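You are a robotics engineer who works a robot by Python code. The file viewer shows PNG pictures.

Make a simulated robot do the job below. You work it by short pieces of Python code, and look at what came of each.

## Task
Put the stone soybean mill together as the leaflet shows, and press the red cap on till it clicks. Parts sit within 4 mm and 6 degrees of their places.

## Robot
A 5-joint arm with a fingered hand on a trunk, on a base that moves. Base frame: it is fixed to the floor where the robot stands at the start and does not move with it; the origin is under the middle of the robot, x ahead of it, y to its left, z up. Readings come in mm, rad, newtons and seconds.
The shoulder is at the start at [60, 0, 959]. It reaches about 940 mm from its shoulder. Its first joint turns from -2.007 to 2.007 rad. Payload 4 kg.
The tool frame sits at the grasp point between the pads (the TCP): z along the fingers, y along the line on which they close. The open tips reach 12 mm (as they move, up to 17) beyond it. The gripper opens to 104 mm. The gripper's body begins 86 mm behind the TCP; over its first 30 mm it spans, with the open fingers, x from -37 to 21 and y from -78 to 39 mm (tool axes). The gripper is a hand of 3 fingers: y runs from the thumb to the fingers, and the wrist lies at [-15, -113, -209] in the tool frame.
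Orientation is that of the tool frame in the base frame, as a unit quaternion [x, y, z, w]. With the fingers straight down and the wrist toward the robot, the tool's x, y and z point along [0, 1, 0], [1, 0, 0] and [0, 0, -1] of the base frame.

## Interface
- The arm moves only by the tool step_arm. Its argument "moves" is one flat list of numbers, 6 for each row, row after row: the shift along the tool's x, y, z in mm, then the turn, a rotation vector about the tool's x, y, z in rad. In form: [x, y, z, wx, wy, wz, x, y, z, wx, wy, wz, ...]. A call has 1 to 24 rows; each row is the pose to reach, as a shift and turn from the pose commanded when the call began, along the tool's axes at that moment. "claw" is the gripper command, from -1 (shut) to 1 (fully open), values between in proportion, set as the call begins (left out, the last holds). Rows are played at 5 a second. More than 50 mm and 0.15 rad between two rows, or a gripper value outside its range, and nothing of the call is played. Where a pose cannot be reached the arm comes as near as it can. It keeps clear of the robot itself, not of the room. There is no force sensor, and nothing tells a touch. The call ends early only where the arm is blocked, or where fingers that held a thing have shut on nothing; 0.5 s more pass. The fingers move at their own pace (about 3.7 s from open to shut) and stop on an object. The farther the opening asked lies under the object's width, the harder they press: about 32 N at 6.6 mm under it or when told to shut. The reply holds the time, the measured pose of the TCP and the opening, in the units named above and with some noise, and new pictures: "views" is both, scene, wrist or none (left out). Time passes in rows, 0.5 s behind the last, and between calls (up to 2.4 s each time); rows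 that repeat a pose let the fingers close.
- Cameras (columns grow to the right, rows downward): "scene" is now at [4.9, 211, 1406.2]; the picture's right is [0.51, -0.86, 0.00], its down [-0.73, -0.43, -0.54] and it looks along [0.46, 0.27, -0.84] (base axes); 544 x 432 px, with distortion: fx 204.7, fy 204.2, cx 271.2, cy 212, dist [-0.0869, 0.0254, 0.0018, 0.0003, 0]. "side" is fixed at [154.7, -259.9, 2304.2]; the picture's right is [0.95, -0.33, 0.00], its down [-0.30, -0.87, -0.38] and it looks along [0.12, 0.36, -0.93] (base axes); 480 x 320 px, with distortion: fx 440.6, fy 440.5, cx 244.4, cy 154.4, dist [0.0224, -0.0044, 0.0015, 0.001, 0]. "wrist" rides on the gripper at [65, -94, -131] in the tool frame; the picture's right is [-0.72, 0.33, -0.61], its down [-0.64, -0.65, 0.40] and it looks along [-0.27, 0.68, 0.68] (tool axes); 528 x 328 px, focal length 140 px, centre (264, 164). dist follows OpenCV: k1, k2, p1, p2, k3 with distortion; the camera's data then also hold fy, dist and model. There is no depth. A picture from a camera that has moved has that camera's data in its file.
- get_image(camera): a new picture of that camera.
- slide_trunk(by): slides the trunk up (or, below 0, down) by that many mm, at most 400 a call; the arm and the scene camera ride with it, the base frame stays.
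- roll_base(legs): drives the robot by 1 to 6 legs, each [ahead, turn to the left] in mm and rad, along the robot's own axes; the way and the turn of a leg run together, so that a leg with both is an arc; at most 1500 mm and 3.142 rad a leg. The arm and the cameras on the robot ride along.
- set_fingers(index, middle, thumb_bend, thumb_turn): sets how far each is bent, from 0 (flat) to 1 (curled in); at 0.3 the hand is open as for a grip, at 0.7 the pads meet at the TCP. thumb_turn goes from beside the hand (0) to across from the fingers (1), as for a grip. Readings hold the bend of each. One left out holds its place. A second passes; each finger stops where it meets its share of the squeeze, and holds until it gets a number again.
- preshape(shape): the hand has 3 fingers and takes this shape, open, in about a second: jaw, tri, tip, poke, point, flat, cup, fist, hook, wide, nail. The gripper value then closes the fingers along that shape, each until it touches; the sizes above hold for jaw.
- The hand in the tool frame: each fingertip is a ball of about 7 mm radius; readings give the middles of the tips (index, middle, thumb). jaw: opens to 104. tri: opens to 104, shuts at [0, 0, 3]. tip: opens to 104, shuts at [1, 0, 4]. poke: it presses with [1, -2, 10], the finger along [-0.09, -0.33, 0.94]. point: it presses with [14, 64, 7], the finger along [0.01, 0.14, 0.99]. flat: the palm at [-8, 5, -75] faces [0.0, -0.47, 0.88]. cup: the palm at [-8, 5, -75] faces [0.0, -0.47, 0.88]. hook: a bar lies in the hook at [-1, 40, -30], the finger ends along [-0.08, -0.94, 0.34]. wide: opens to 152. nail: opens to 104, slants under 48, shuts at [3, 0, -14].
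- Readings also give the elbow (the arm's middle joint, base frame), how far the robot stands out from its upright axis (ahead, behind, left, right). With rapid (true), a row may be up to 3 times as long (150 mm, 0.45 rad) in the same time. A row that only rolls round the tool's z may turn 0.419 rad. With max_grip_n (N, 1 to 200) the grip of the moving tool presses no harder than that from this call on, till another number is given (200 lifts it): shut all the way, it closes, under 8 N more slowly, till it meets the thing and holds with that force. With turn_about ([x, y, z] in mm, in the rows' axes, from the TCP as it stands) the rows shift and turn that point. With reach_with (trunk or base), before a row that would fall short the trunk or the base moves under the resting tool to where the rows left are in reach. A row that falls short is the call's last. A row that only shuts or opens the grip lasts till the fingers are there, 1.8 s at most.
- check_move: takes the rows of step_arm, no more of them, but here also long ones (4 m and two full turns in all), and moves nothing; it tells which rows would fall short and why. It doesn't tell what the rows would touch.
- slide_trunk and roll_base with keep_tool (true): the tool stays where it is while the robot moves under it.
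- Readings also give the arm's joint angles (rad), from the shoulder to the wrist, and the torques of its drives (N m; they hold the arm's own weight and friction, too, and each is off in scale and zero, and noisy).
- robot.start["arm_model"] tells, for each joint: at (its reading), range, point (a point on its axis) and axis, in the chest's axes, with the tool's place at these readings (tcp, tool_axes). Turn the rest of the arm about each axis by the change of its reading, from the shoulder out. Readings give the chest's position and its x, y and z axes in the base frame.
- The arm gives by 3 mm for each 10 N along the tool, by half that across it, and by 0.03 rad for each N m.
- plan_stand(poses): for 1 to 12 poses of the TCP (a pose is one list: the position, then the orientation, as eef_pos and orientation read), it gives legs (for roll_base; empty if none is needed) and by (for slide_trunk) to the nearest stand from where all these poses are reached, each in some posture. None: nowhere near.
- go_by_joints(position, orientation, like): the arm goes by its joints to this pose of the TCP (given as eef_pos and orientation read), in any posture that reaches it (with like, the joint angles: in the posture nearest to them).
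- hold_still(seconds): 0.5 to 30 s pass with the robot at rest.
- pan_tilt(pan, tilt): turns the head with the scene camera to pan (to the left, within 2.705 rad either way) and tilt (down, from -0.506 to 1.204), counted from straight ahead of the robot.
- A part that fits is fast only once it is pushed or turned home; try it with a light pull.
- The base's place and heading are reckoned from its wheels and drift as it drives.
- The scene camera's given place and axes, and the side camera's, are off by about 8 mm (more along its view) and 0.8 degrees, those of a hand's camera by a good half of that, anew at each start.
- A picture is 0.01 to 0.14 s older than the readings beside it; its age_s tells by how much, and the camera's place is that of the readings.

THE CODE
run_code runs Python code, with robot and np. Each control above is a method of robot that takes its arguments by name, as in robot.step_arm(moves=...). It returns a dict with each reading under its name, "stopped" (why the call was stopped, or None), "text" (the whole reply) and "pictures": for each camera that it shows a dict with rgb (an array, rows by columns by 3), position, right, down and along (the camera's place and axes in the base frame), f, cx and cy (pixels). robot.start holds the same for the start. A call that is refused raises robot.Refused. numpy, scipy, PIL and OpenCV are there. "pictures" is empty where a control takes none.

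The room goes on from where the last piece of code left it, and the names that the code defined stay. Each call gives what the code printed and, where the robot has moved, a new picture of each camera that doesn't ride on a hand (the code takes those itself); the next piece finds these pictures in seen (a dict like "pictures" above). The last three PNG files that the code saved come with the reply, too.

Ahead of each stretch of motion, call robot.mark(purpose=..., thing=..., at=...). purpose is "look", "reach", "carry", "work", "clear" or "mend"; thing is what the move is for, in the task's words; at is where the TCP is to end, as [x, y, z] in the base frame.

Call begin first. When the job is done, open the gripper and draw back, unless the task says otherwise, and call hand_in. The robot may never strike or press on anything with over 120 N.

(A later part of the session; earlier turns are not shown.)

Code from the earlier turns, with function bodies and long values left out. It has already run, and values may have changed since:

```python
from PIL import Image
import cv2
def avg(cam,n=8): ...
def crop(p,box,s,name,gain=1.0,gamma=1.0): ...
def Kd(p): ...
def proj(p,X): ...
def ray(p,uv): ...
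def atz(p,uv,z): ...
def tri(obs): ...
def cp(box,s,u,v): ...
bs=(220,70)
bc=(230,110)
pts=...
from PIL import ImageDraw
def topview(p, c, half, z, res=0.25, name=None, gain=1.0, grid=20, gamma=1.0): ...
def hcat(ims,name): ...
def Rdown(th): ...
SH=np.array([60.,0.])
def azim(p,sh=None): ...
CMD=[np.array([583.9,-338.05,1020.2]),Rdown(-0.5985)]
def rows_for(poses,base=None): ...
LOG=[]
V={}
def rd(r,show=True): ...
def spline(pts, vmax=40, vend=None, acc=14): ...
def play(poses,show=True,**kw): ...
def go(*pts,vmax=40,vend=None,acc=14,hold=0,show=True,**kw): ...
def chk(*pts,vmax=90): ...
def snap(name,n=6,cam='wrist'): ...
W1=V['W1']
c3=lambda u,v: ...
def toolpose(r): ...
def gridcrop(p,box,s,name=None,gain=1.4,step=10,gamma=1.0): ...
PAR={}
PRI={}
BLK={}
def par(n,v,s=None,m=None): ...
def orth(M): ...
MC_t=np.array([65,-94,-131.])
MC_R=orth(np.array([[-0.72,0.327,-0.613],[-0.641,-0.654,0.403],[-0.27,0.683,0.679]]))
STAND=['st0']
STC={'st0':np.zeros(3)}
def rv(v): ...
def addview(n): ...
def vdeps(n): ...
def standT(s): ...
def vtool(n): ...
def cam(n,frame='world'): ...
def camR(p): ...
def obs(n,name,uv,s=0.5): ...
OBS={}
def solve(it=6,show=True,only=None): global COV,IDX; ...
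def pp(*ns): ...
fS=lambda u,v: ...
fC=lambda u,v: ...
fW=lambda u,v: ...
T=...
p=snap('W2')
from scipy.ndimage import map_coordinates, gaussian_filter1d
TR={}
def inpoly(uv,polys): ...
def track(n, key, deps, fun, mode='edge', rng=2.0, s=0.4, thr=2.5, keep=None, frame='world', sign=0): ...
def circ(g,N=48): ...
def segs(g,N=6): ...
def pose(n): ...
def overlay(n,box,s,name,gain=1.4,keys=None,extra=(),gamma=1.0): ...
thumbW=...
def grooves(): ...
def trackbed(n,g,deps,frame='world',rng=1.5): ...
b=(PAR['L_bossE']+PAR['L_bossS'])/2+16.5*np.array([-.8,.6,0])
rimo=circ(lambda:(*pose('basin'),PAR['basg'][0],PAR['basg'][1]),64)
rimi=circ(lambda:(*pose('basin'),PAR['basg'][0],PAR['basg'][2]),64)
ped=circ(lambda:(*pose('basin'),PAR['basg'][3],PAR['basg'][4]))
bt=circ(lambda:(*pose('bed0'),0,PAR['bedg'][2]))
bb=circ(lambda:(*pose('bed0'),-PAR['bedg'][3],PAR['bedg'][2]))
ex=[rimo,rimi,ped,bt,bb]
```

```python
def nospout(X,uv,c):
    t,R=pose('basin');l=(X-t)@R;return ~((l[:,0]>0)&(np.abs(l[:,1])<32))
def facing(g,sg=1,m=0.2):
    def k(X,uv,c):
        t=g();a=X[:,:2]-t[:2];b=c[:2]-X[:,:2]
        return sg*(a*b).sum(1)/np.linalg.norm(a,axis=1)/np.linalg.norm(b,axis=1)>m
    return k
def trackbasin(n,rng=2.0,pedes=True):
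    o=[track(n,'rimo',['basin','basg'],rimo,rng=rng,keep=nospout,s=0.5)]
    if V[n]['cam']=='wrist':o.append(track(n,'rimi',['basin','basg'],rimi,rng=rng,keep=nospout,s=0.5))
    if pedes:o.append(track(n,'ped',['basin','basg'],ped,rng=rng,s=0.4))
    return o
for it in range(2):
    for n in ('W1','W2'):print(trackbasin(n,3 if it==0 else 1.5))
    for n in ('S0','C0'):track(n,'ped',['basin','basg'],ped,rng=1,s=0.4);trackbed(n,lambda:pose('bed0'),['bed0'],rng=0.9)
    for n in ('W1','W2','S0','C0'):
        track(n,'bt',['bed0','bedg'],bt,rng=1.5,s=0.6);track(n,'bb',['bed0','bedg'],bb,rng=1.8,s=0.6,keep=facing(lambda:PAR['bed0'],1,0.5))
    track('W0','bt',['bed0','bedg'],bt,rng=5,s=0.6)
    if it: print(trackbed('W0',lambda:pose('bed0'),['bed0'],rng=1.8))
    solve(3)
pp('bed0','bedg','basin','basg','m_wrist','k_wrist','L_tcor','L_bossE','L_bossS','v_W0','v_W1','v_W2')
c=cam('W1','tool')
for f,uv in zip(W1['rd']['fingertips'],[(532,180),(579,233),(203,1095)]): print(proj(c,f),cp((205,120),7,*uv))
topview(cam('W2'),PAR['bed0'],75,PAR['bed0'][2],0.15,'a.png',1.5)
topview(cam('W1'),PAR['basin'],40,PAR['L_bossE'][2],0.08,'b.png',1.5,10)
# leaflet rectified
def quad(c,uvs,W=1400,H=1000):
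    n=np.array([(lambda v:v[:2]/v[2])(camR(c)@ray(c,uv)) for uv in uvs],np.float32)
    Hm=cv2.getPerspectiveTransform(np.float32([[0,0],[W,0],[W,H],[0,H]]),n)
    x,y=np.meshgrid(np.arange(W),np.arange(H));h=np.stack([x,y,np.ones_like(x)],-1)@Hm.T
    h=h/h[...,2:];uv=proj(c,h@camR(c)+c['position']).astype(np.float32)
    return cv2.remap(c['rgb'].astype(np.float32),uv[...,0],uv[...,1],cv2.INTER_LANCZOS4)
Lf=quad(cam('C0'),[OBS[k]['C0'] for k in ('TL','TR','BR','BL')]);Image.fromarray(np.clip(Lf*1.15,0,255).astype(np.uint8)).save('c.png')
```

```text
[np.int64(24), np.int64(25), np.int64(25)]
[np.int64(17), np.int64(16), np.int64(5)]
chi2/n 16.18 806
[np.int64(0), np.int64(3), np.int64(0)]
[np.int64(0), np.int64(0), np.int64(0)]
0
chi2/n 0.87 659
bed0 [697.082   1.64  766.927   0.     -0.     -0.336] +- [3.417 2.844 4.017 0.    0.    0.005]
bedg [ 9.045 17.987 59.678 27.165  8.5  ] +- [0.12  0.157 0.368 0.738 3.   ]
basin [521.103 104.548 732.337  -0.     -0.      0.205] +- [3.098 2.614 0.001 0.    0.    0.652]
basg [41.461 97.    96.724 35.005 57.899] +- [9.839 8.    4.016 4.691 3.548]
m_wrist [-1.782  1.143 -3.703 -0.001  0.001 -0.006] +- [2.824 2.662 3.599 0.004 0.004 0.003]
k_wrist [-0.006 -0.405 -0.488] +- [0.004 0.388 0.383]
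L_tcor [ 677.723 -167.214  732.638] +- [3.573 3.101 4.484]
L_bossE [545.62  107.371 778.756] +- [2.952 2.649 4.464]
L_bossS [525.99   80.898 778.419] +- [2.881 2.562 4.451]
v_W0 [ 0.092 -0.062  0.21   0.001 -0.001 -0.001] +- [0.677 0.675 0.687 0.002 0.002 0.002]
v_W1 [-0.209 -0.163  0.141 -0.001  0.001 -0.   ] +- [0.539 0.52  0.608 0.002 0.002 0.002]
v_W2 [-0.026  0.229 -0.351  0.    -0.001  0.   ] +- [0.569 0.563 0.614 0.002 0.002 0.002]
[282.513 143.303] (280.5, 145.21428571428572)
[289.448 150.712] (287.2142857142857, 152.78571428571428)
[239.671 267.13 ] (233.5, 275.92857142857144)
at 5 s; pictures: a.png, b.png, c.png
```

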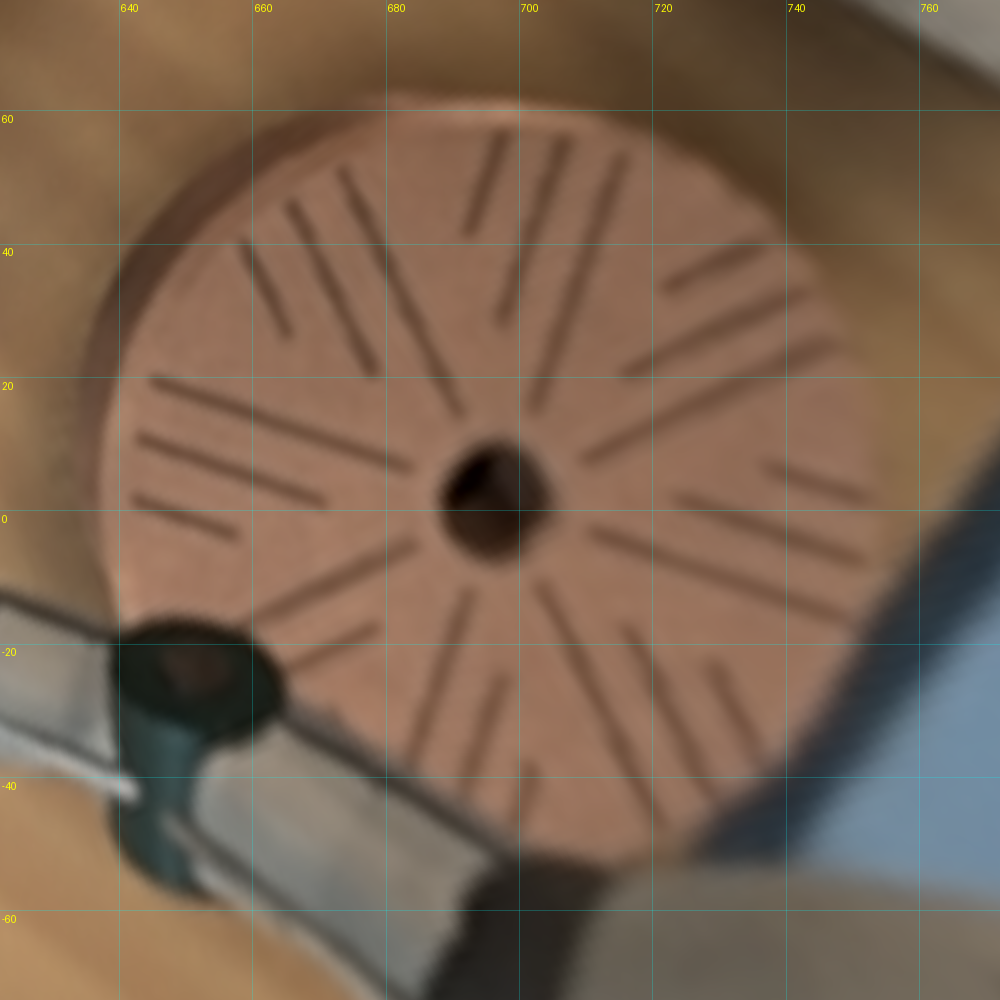

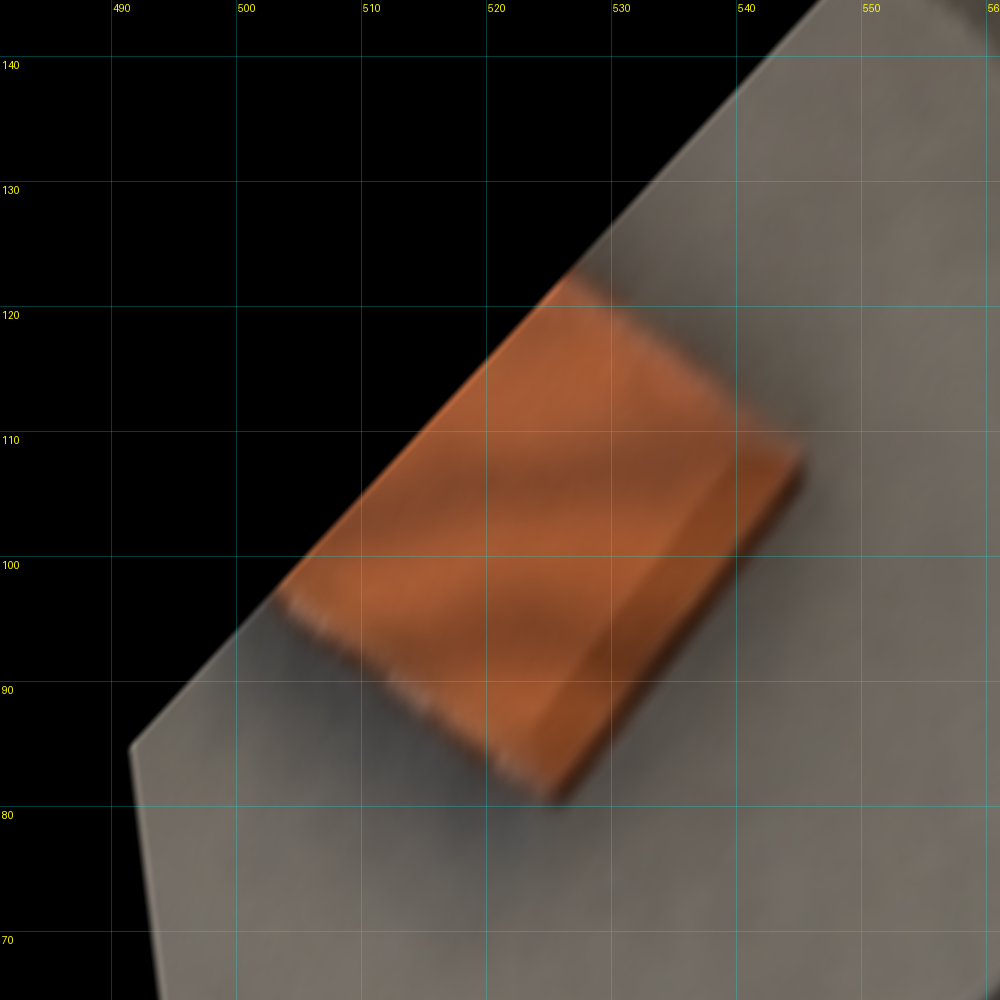

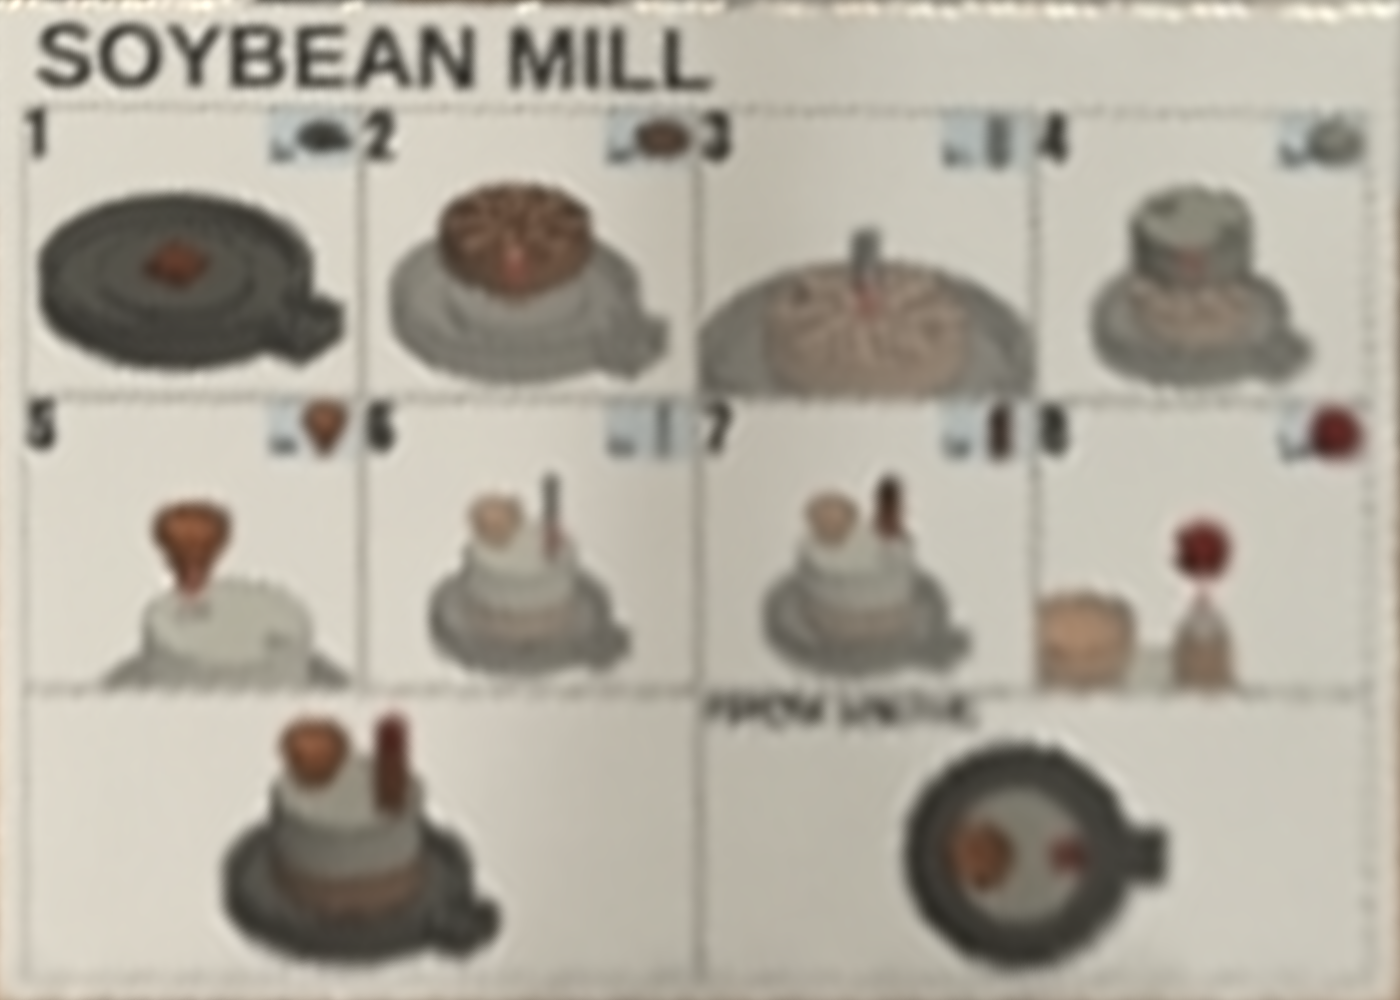

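```python
def tiltonly(R,up=np.array([0,0,1.])):
    z=R[:,2];x=np.array([1.,0,0])-z*z[0];x/=np.linalg.norm(x);return np.stack([x,np.cross(z,x),z],1)
def circ(g,N=48):
    a=np.arange(N)*2*np.pi/N;E=np.stack([np.cos(a),np.sin(a),0*a],1);Tn=np.stack([-np.sin(a),np.cos(a),0*a],1)
    def fun(cp_):
        t,R,z,r=g();R=tiltonly(R);return t+(E*r+[0,0,z])@R.T,Tn@R.T
    return fun
def drop(pred):
    for k in [k for k in BLK if pred(k)]:BLK.pop(k);TR.pop(k[1:],None)
drop(lambda k:k[0]=='tr' and k[2]!='bedgr')
par('basin',[523,105,732,0,0,np.radians(53)],[100,100,.001,1e-4,1e-4,.1]);par('basg',[41,97,88,32,55,46,16.5],[10,8,8,10,8,10,3])
rimo=circ(lambda:(*pose('basin'),PAR['basg'][0],PAR['basg'][1]),64);rimi=circ(lambda:(*pose('basin'),PAR['basg'][0],PAR['basg'][2]),64);ped=circ(lambda:(*pose('basin'),PAR['basg'][3],PAR['basg'][4]))
bt=circ(lambda:(*pose('bed0'),0,PAR['bedg'][2]));bb=circ(lambda:(*pose('bed0'),-PAR['bedg'][3],PAR['bedg'][2]))
def sq(h,z): P_=[[h,h,z],[-h,h,z],[-h,-h,z],[h,-h,z]];return [[P_[i],P_[(i+1)%4]] for i in range(4)]
bosst=segs(lambda:(*pose('basin'),sq(PAR['basg'][6],PAR['basg'][5])),8);bossb=segs(lambda:(*pose('basin'),sq(PAR['basg'][6],PAR['basg'][3])),8)
def bossface(sg):
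    def k(X,uv,c):
        t,R=pose('basin');nm=np.repeat(np.array([[0,1,0],[-1,0,0],[0,-1,0],[1,0,0.]]),8,0)@R.T
        return sg*((c-X)*nm).sum(1)>0
    return k
red=lambda I:100*(I[...,0]-I[...,2])/(I.sum(-1)+30)
def trackboss(n,rng=2):
    return track(n,'bosst',['basin','basg'],bosst,rng=rng,keep=bossface(-1),s=0.5),track(n,'bossb',['basin','basg'],bossb,red,rng=rng,keep=bossface(1),s=0.8,thr=1)
solve(3)
b=(PAR['L_bossE']+PAR['L_bossS'])/2+16.5*np.array([-.8,.6,0]);PAR['basin'][:2]=b[:2];PAR['bedg'][2:4]=[59,29]
for it in range(3):
    for n in ('W1','W2'):print(trackbasin(n,3 if it==0 else 1.5),end='')
    for n in ('S0','C0'):track(n,'ped',['basin','basg'],ped,rng=1,s=0.4);trackbed(n,lambda:pose('bed0'),['bed0'],rng=0.9);trackboss(n,1.2)
    print(trackboss('W1',5 if it==0 else 3))
    for n in ('W1','W2','S0','C0'):
        track(n,'bt',['bed0','bedg'],bt,rng=1.5,s=0.6);track(n,'bb',['bed0','bedg'],bb,rng=1.8,s=0.6,keep=facing(lambda:PAR['bed0'],1,0.5))
    track('W0','bt',['bed0','bedg'],bt,rng=6 if it==0 else 2.5,s=0.6)
    if it: print(trackbed('W0',lambda:pose('bed0'),['bed0'],rng=1.8))
    solve(3)
pp('bed0','bedg','basin','basg','m_wrist','k_wrist','L_tcor','L_bossE','L_bossS','v_W0','v_W1','v_W2')
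c=cam('W1','tool')
for f,uv in zip(W1['rd']['fingertips'],[(532,180),(579,233),(203,1095)]): print(proj(c,f),cp((205,120),7,*uv))
def rms(n=None):
    print({k[1:] if n is None else k[2]:round(float(np.sqrt(np.mean(np.ravel(f())**2))),2) for k,(d,f) in BLK.items() if k[0]=='tr' and (n is None or k[1]==n) and len(f())})
rms()
overlay('W1',(0,140,300,328),5,'b.png')
hcat([overlay('C0',(335,175,430,250),9,None),overlay('W0',(0,110,50,195),9,None)],'c.png')
```

```text
chi2/n 0.22 414
[np.int64(24), np.int64(24), np.int64(25)][np.int64(11), np.int64(16), np.int64(8)](np.int64(6), np.int64(7))
chi2/n 0.54 862
[np.int64(22), np.int64(24), np.int64(23)][np.int64(12), np.int64(16), np.int64(6)](np.int64(5), np.int64(15))
3
chi2/n 0.49 893
[np.int64(23), np.int64(24), np.int64(23)][np.int64(16), np.int64(16), np.int64(6)](np.int64(5), np.int64(15))
7
chi2/n 0.51 910
bed0 [703.624  -1.412 762.906  -0.     -0.     -0.335] +- [3.278 2.832 3.47  0.    0.    0.005]
bedg [ 9.188 18.294 60.753 28.198  8.5  ] +- [0.118 0.151 0.335 0.743 3.   ]
basin [525.982 103.406 732.     -0.      0.      0.932] +- [2.71  2.432 0.001 0.    0.    0.013]
basg [43.547 97.429 88.812 33.537 55.818 41.538 16.952] +- [3.453 0.535 0.484 3.389 0.307 3.448 0.184]
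m_wrist [-0.004 -1.549 -0.543  0.001 -0.001 -0.004] +- [2.669 2.567 3.245 0.004 0.003 0.003]
k_wrist [-0.003 -0.349 -0.769] +- [0.004 0.363 0.326]
L_tcor [ 682.492 -172.152  730.206] +- [3.467 3.064 3.973]
L_bossE [550.437 106.167 773.062] +- [2.83  2.613 3.975]
L_bossS [530.48   79.233 772.772] +- [2.764 2.525 3.944]
v_W0 [ 0.021 -0.052 -0.066 -0.001  0.001 -0.001] +- [0.674 0.674 0.682 0.002 0.002 0.002]
v_W1 [ 0.093 -0.323 -0.275  0.    -0.003 -0.   ] +- [0.525 0.507 0.57  0.002 0.002 0.002]
v_W2 [-0.128  0.39   0.376  0.001  0.003  0.001] +- [0.558 0.552 0.583 0.002 0.002 0.002]
[281.513 144.191] (280.5, 145.21428571428572)
[288.566 151.722] (287.2142857142857, 152.78571428571428)
[235.953 273.567] (233.5, 275.92857142857144)
{('W1', 'bedgr'): 0.44, ('W2', 'bedgr'): 0.36, ('S0', 'bedgr'): 0.59, ('C0', 'bedgr'): 0.9, ('W0', 'bedgr'): 0.78, ('W1', 'rimo'): 1.4, ('W1', 'rimi'): 0.93, ('W1', 'ped'): 0.37, ('W2', 'rimo'): 0.59, ('W2', 'rimi'): 0.76, ('W2', 'ped'): 0.92, ('S0', 'ped'): 0.44, ('S0', 'bosst'): 0.71, ('S0', 'bossb'): 0.37, ('C0', 'ped'): 0.32, ('C0', 'bosst'): 0.87, ('C0', 'bossb'): 0.4, ('W1', 'bosst'): 1.3, ('W1', 'bossb'): 0.92, ('W1', 'bt'): 0.89, ('W1', 'bb'): 0.83, ('W2', 'bt'): 1.27, ('W2', 'bb'): 0.3, ('S0', 'bt'): 1.07, ('S0', 'bb'): 2.88, ('C0', 'bt'): 0.98, ('C0', 'bb'): 1.18, ('W0', 'bt'): 1.9}
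at 5 s; pictures: b.png, c.png
```

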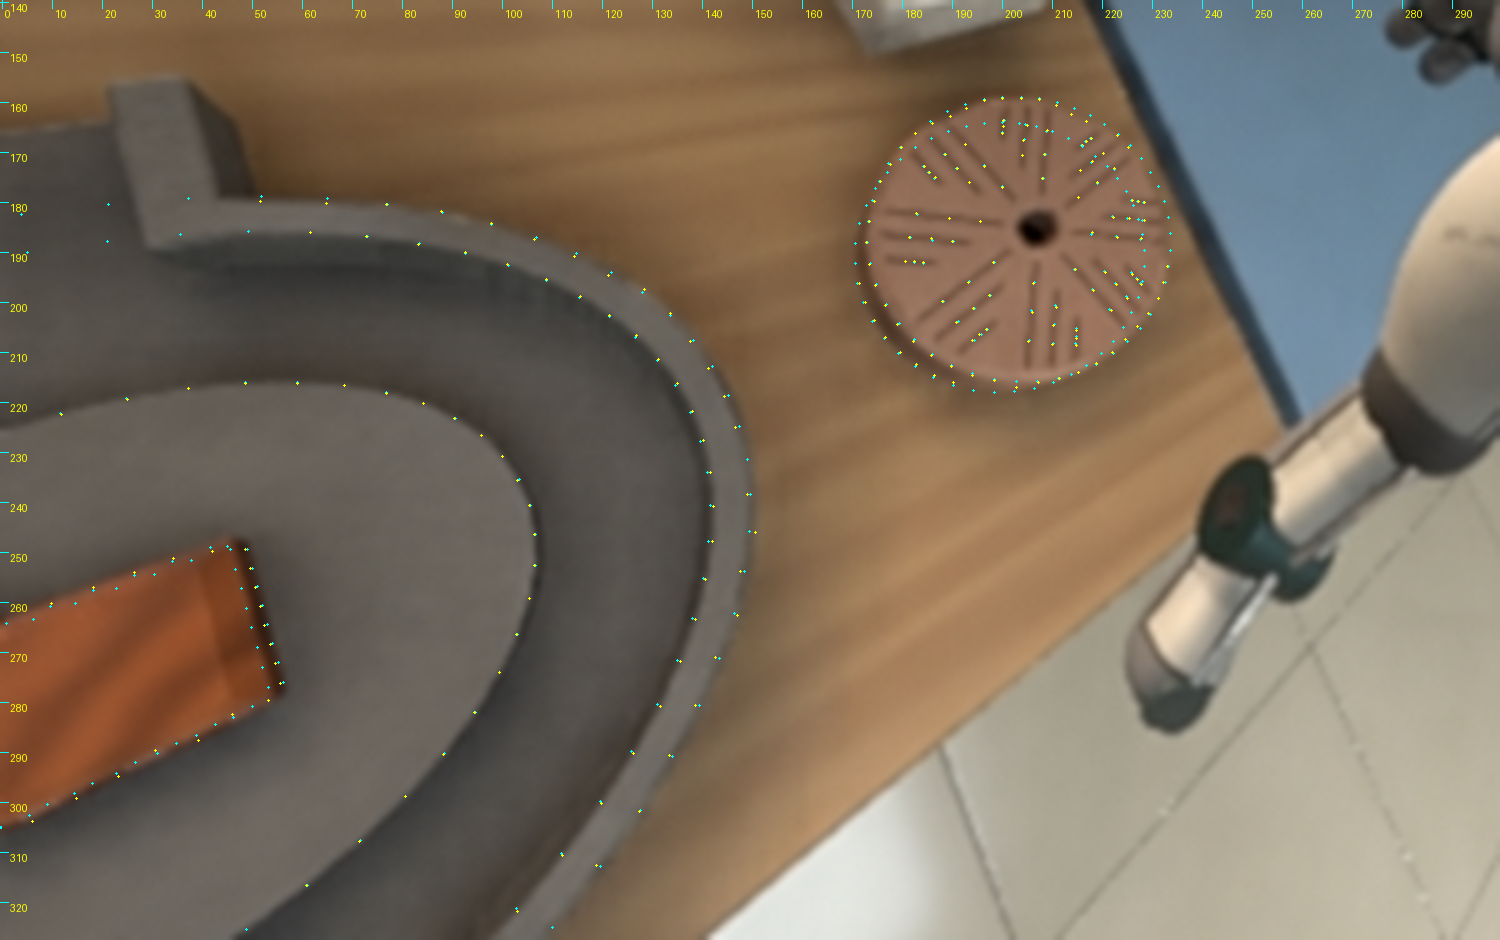

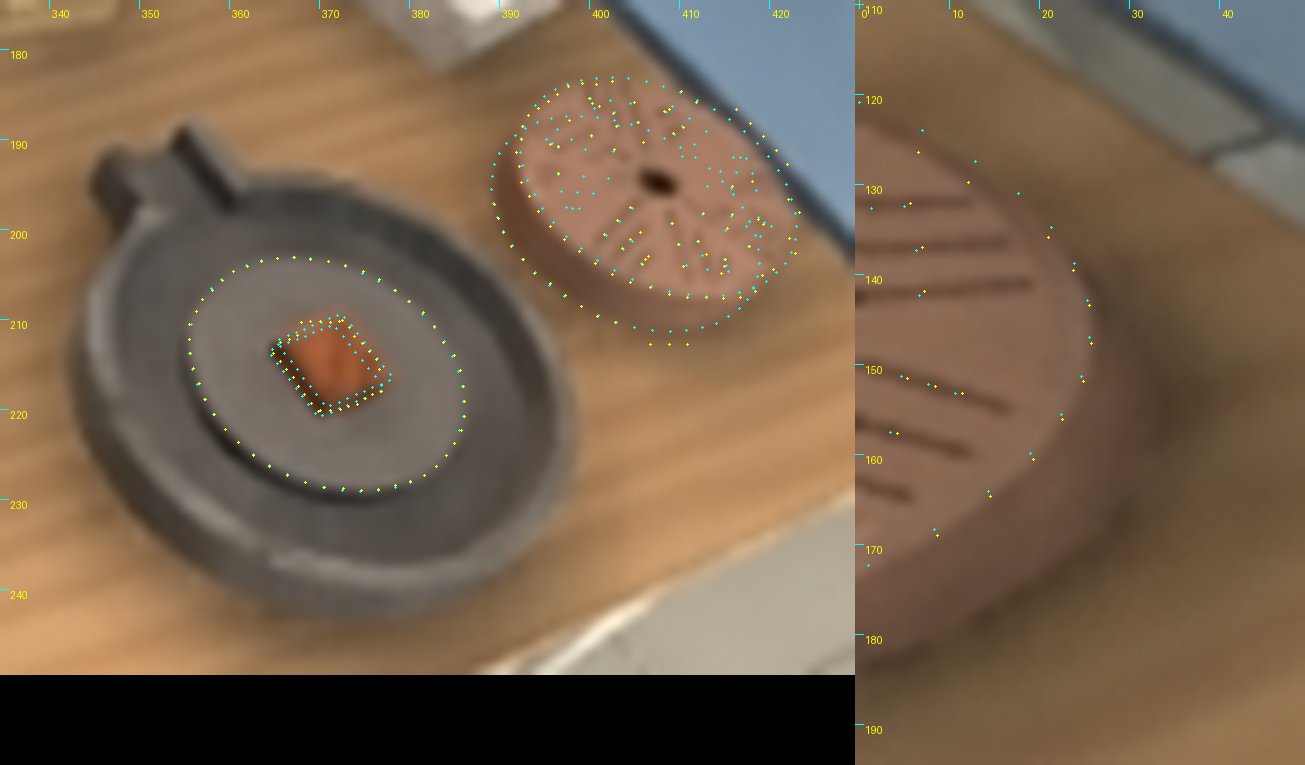

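```python
AX=np.array([0,0.602,0.7986]);WR=np.array([-15.4,-113.5,-209.2])
from scipy.optimize import brentq
def Rtilt(p,phi=0.,pitch=0.,sh=None):
    sh=SH if sh is None else sh
    Rl=rv([pitch,0,0])@rv([0,phi,0])
    def f(psi):
        R=Rdown(psi)@Rl;a=R@AX;w=(np.array(p)+R@WR)[:2]-sh;return w[0]*a[1]-w[1]*a[0]
    a0=azim(p,sh);psi=brentq(f,a0-1.1,a0+1.1);return Rdown(psi)@Rl,psi
def got(pts,t0,t1,vmax=40,vend=None,acc=14,hold=0,nmin=0,frac=1.0,show=True,**kw):
    # like go, with the tilt (phi,pitch) blending from t0 to t1
    Q=spline([CMD[0]]+list(pts),vmax,vend,acc) if np.linalg.norm(np.array(pts[-1])-CMD[0])>0.01 else [CMD[0].copy()]*nmin
    n=len(Q);P_=[]
    for i,q in enumerate(Q):
        s=min(1,(i+1)/(n*frac));s=0.5*s+0.5*s*s*(3-2*s);t=np.array(t0)*(1-s)+np.array(t1)*s;P_.append((q,Rtilt(q,*t)[0]))
    P_+=[P_[-1]]*hold;assert len(P_)<=24
    return play(P_,show,**kw)
G=np.array([702,0.8,748.]);nat=azim(PAR['basin'])-azim(G);need=PAR['basin'][5]-(PAR['bed0'][5]+np.pi/4)-nat
phi=brentq(lambda f:Rtilt(G,f)[1]-(azim(G)-need-0.01),0,0.5);print(np.degrees([nat,need,phi]))
r=got([G],(0,0),(phi,0),vmax=16,acc=9,frac=0.8)
p=snap('W3');addview('W3');V['W3']['mask']=thumbW
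print(trackbed('W3',lambda:pose('bed0'),['bed0'],rng=3));solve(2)
print(trackbed('W3',lambda:pose('bed0'),['bed0'],rng=1.5),trackbasin('W3',3));solve(2);rms('W3');pp('bed0','v_W3','m_wrist','L_tcor')
t,R=vtool('W3');print('stone top in tool',R.T@(PAR['bed0'][:3]-t))
overlay('W3',(0,0,400,328),4,'a.png')
```

```text
[11.966 15.642 11.863]
t 7.0 stop None pos [701.7, 0.8, 747.9] err [-0.3  0.  -0.1] rot err(tool,deg) [0.343 0.072 0.183] open 151.8
  q [0.037, 0.721, 0.0, 1.688, 0.0, 0.063, 0.339] tau [-1.28, -16.32, 0.56, -5.73, -0.03, -0.62, -0.09] tips [[6.5, 82.3, -14.3], [-10.6, 82.3, -13.5], [0.2, -82.9, -15.1]] chest [1.0, -0.3, 959.4]
41
chi2/n 0.49 951
41 [np.int64(10), np.int64(8), np.int64(0)]
chi2/n 0.51 969
{'bedgr': 0.19, 'rimo': 3.14, 'rimi': 0.48}
bed0 [703.538  -2.208 761.661  -0.     -0.     -0.335] +- [2.569 2.096 3.194 0.    0.    0.004]
v_W3 [-0.36   0.387  0.328 -0.    -0.002  0.   ] +- [0.56  0.586 0.562 0.002 0.002 0.002]
m_wrist [-0.447 -0.508 -0.248 -0.    -0.003 -0.004] +- [2.015 1.817 3.208 0.004 0.003 0.003]
L_tcor [ 682.31  -173.05   728.963] +- [2.735 2.475 3.753]
stone top in tool [ -0.324   3.22  -13.236]
at 7 s; pictures: scene, side, a.png
```

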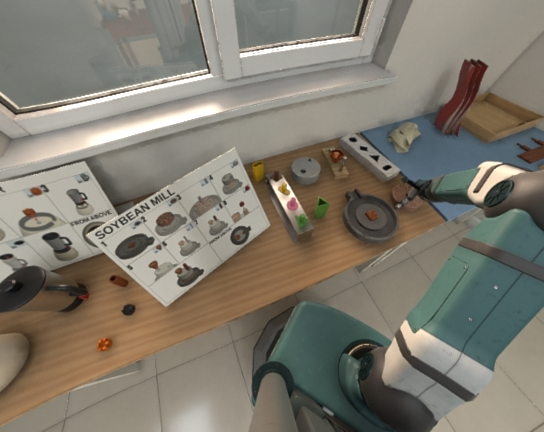

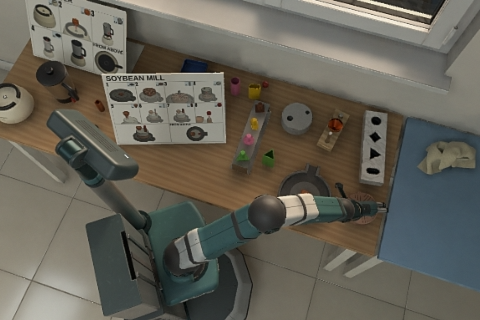

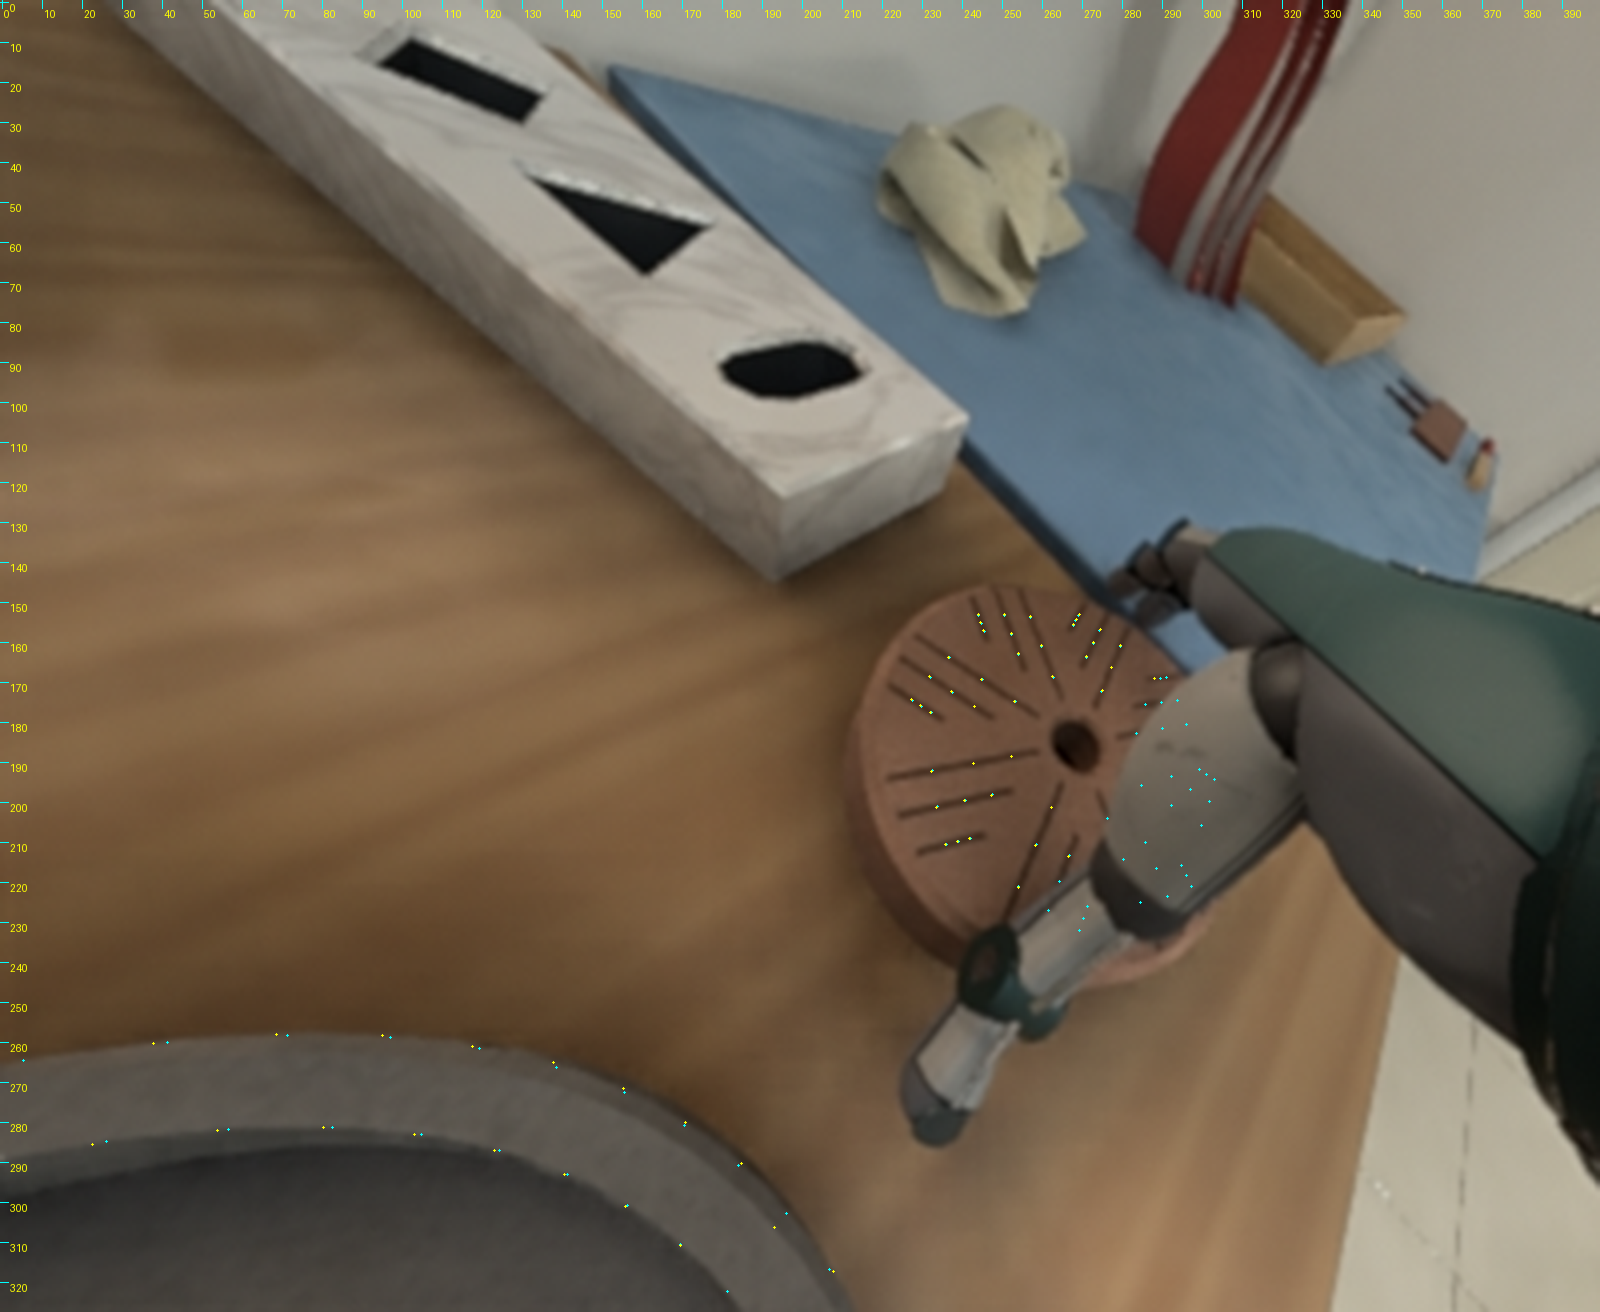

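```python
BLK.pop(('tr','W3','rimo'))
G=G+CMD[1]@np.array([-1.3,2.3,0]);G[2]=747
R=Rtilt(G,phi)[0]
r=play([(G,R)]*6,claw=-1,max_grip_n=10)
print(r['text'])
p=snap('W4');addview('W4');gridcrop(p,(170,110,350,290),7,'a.png')
```

```text
t 8.7 stop None pos [704.5, -2.2, 750.8] err [ 0.69  -1.094  3.8  ] rot err(tool,deg) [-0.445  0.036 -0.062] open 135.4
  q [0.044, 0.723, 0.0, 1.684, 0.0, 0.056, 0.335] tau [1.54, -12.79, 0.54, -3.42, -0.09, 0.05, -0.29] tips [[5.9, 69.4, -3.7], [-10.0, 66.9, 0.1], [1.7, -84.3, -15.0]] chest [-0.5, 0.4, 958.9]
time_s: 8.7
eef_pos: [704.5, -2.2, 750.8]
orientation: [0.803, 0.587, 0.086, -0.058]
opening: 135.4
shape: wide
bend: [0.25, 0.26, 0.0, 1.0]
fingertips: [[5.9, 69.4, -3.7], [-10.0, 66.9, 0.1], [1.7, -84.3, -15.0]]
joint angles: [0.044, 0.723, 0.0, 1.684, 0.0, 0.056, 0.335]
joint torques: [1.54, -12.79, 0.54, -3.42, -0.09, 0.05, -0.29]
elbow: [314.1, -12.1, 1189.1]
joints allow a turn about the tool's z of: [0.0, 0.0]
trunk travel left (down, up): [-472.0, 518.0]
robot x, y, heading: [1.5, 0.9, -0.0]
stands out: [782.0, 286.0, 326.0, 326.0]
chest position: [-0.5, 0.4, 958.9]
chest axes: [[1.0, 0.0001, 0.001], [-0.0001, 1.0, -0.0003], [-0.001, 0.0003, 1.0]]
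head pan, tilt: [0.532, 1.002]
at 9 s; pictures: scene, side, a.png
```

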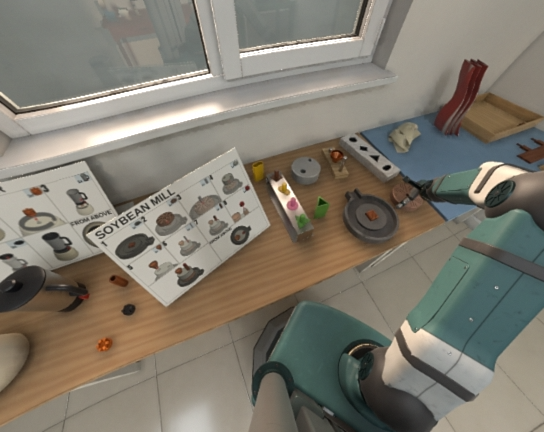

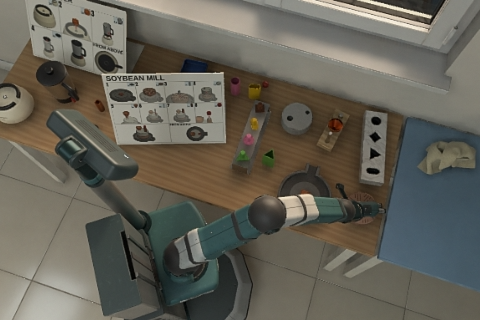

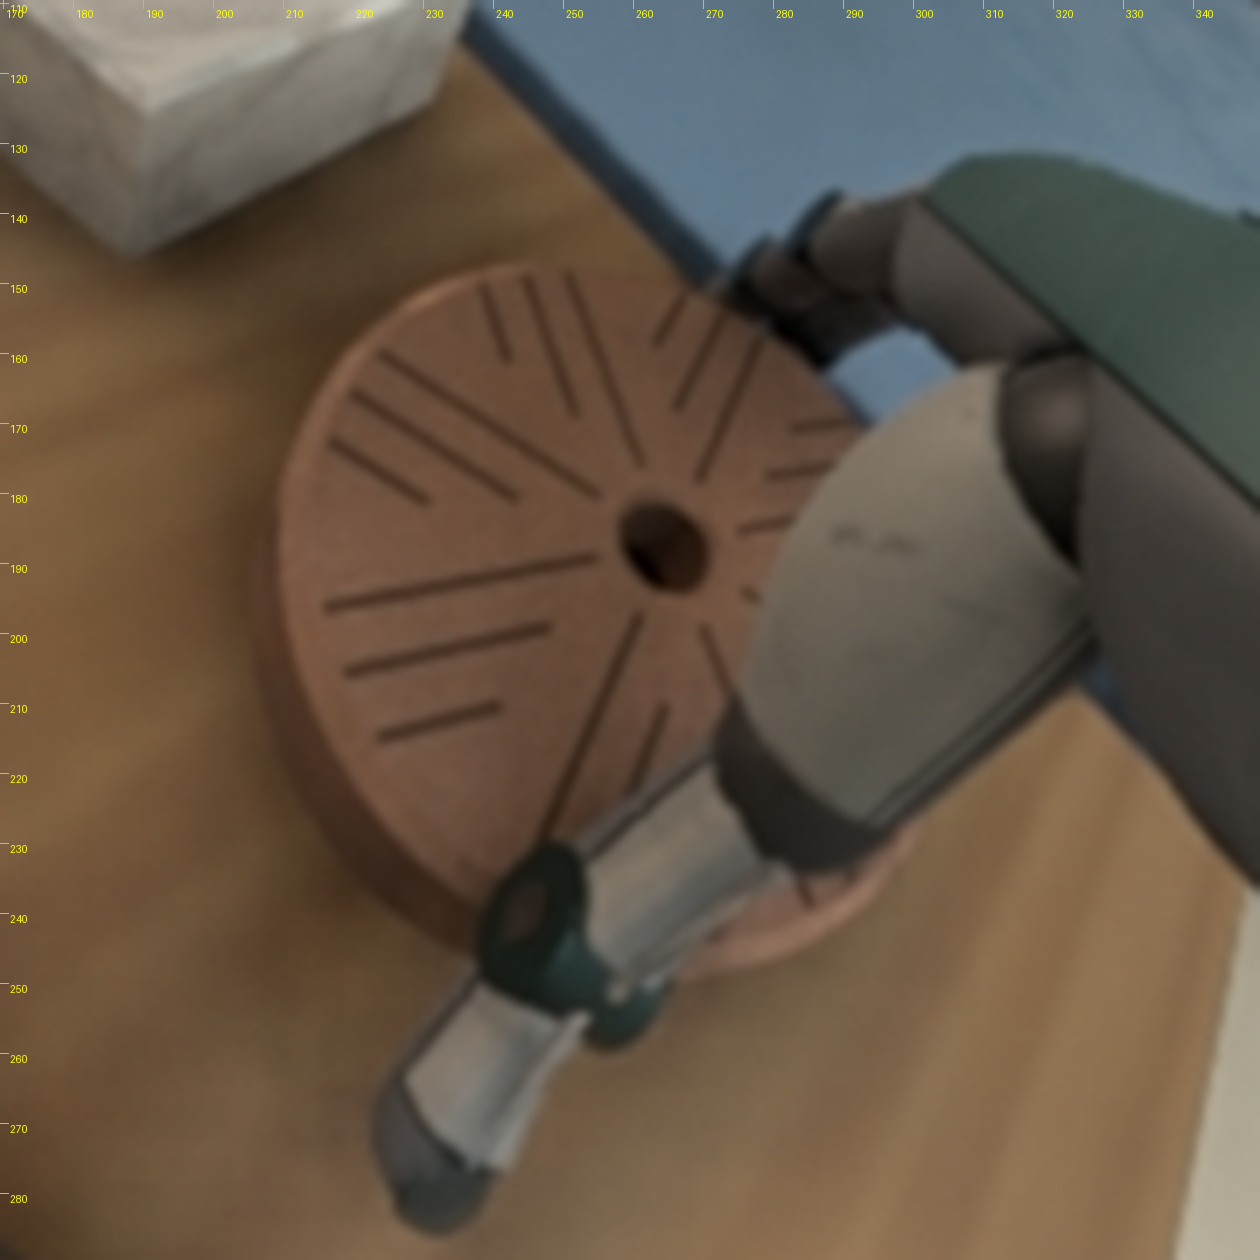

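```python
V['W4']['mask']=thumbW
par('bed4',PAR['bed0'],[10,10,3,.05,.05,.2])
for k,uv in {'blkA':(147,110)}.items(): obs('W4',k,cp((170,110),7,*uv),0.8)
print(trackbed('W4',lambda:pose('bed4'),['bed4'],rng=3),track('W4','rimi',['basin','basg'],rimi,rng=4,keep=nospout,s=0.5));solve(2)
print(trackbed('W4',lambda:pose('bed4'),['bed4'],rng=1.5));solve(2);rms('W4');pp('bed0','bed4','v_W4')
t,R=vtool('W4');print(t,'stone top in tool',R.T@(PAR['bed4'][:3]-t))
p=snap('C4',6,'scene');gridcrop(p,(345,140,485,250),9,'a.png',1.3)
p=snap('S4',6,'side');gridcrop(p,(290,160,410,250),10,'b.png',1.5)
gridcrop(V['W4'],(0,0,528,328),3,'c.png')
print([l['bend'] for l in LOG])
```

```text
44 8
chi2/n 0.46 1013
44
chi2/n 0.46 1013
{'bedgr': 0.15, 'rimi': 0.39}
bed0 [703.566  -2.215 761.87   -0.     -0.     -0.336] +- [2.254 1.914 2.351 0.    0.    0.004]
bed4 [704.336  -2.653 762.104  -0.      0.003  -0.331] +- [2.28  2.008 2.238 0.009 0.008 0.005]
v_W4 [ 0.135 -0.238 -0.302 -0.    -0.     0.001] +- [0.458 0.515 0.628 0.002 0.002 0.002]
[704.433  -2.592 751.455] stone top in tool [  2.117   0.025 -10.438]
[[0.3, 0.3, 0.3, 0.97], [0.13, 0.17, 0.0, 1.0], [0.14, 0.16, 0.0, 1.0], [0.14, 0.16, 0.0, 1.0], [0.14, 0.16, 0.0, 1.0], [0.25, 0.26, 0.0, 1.0]]
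at 9 s; pictures: a.png, b.png, c.png
```

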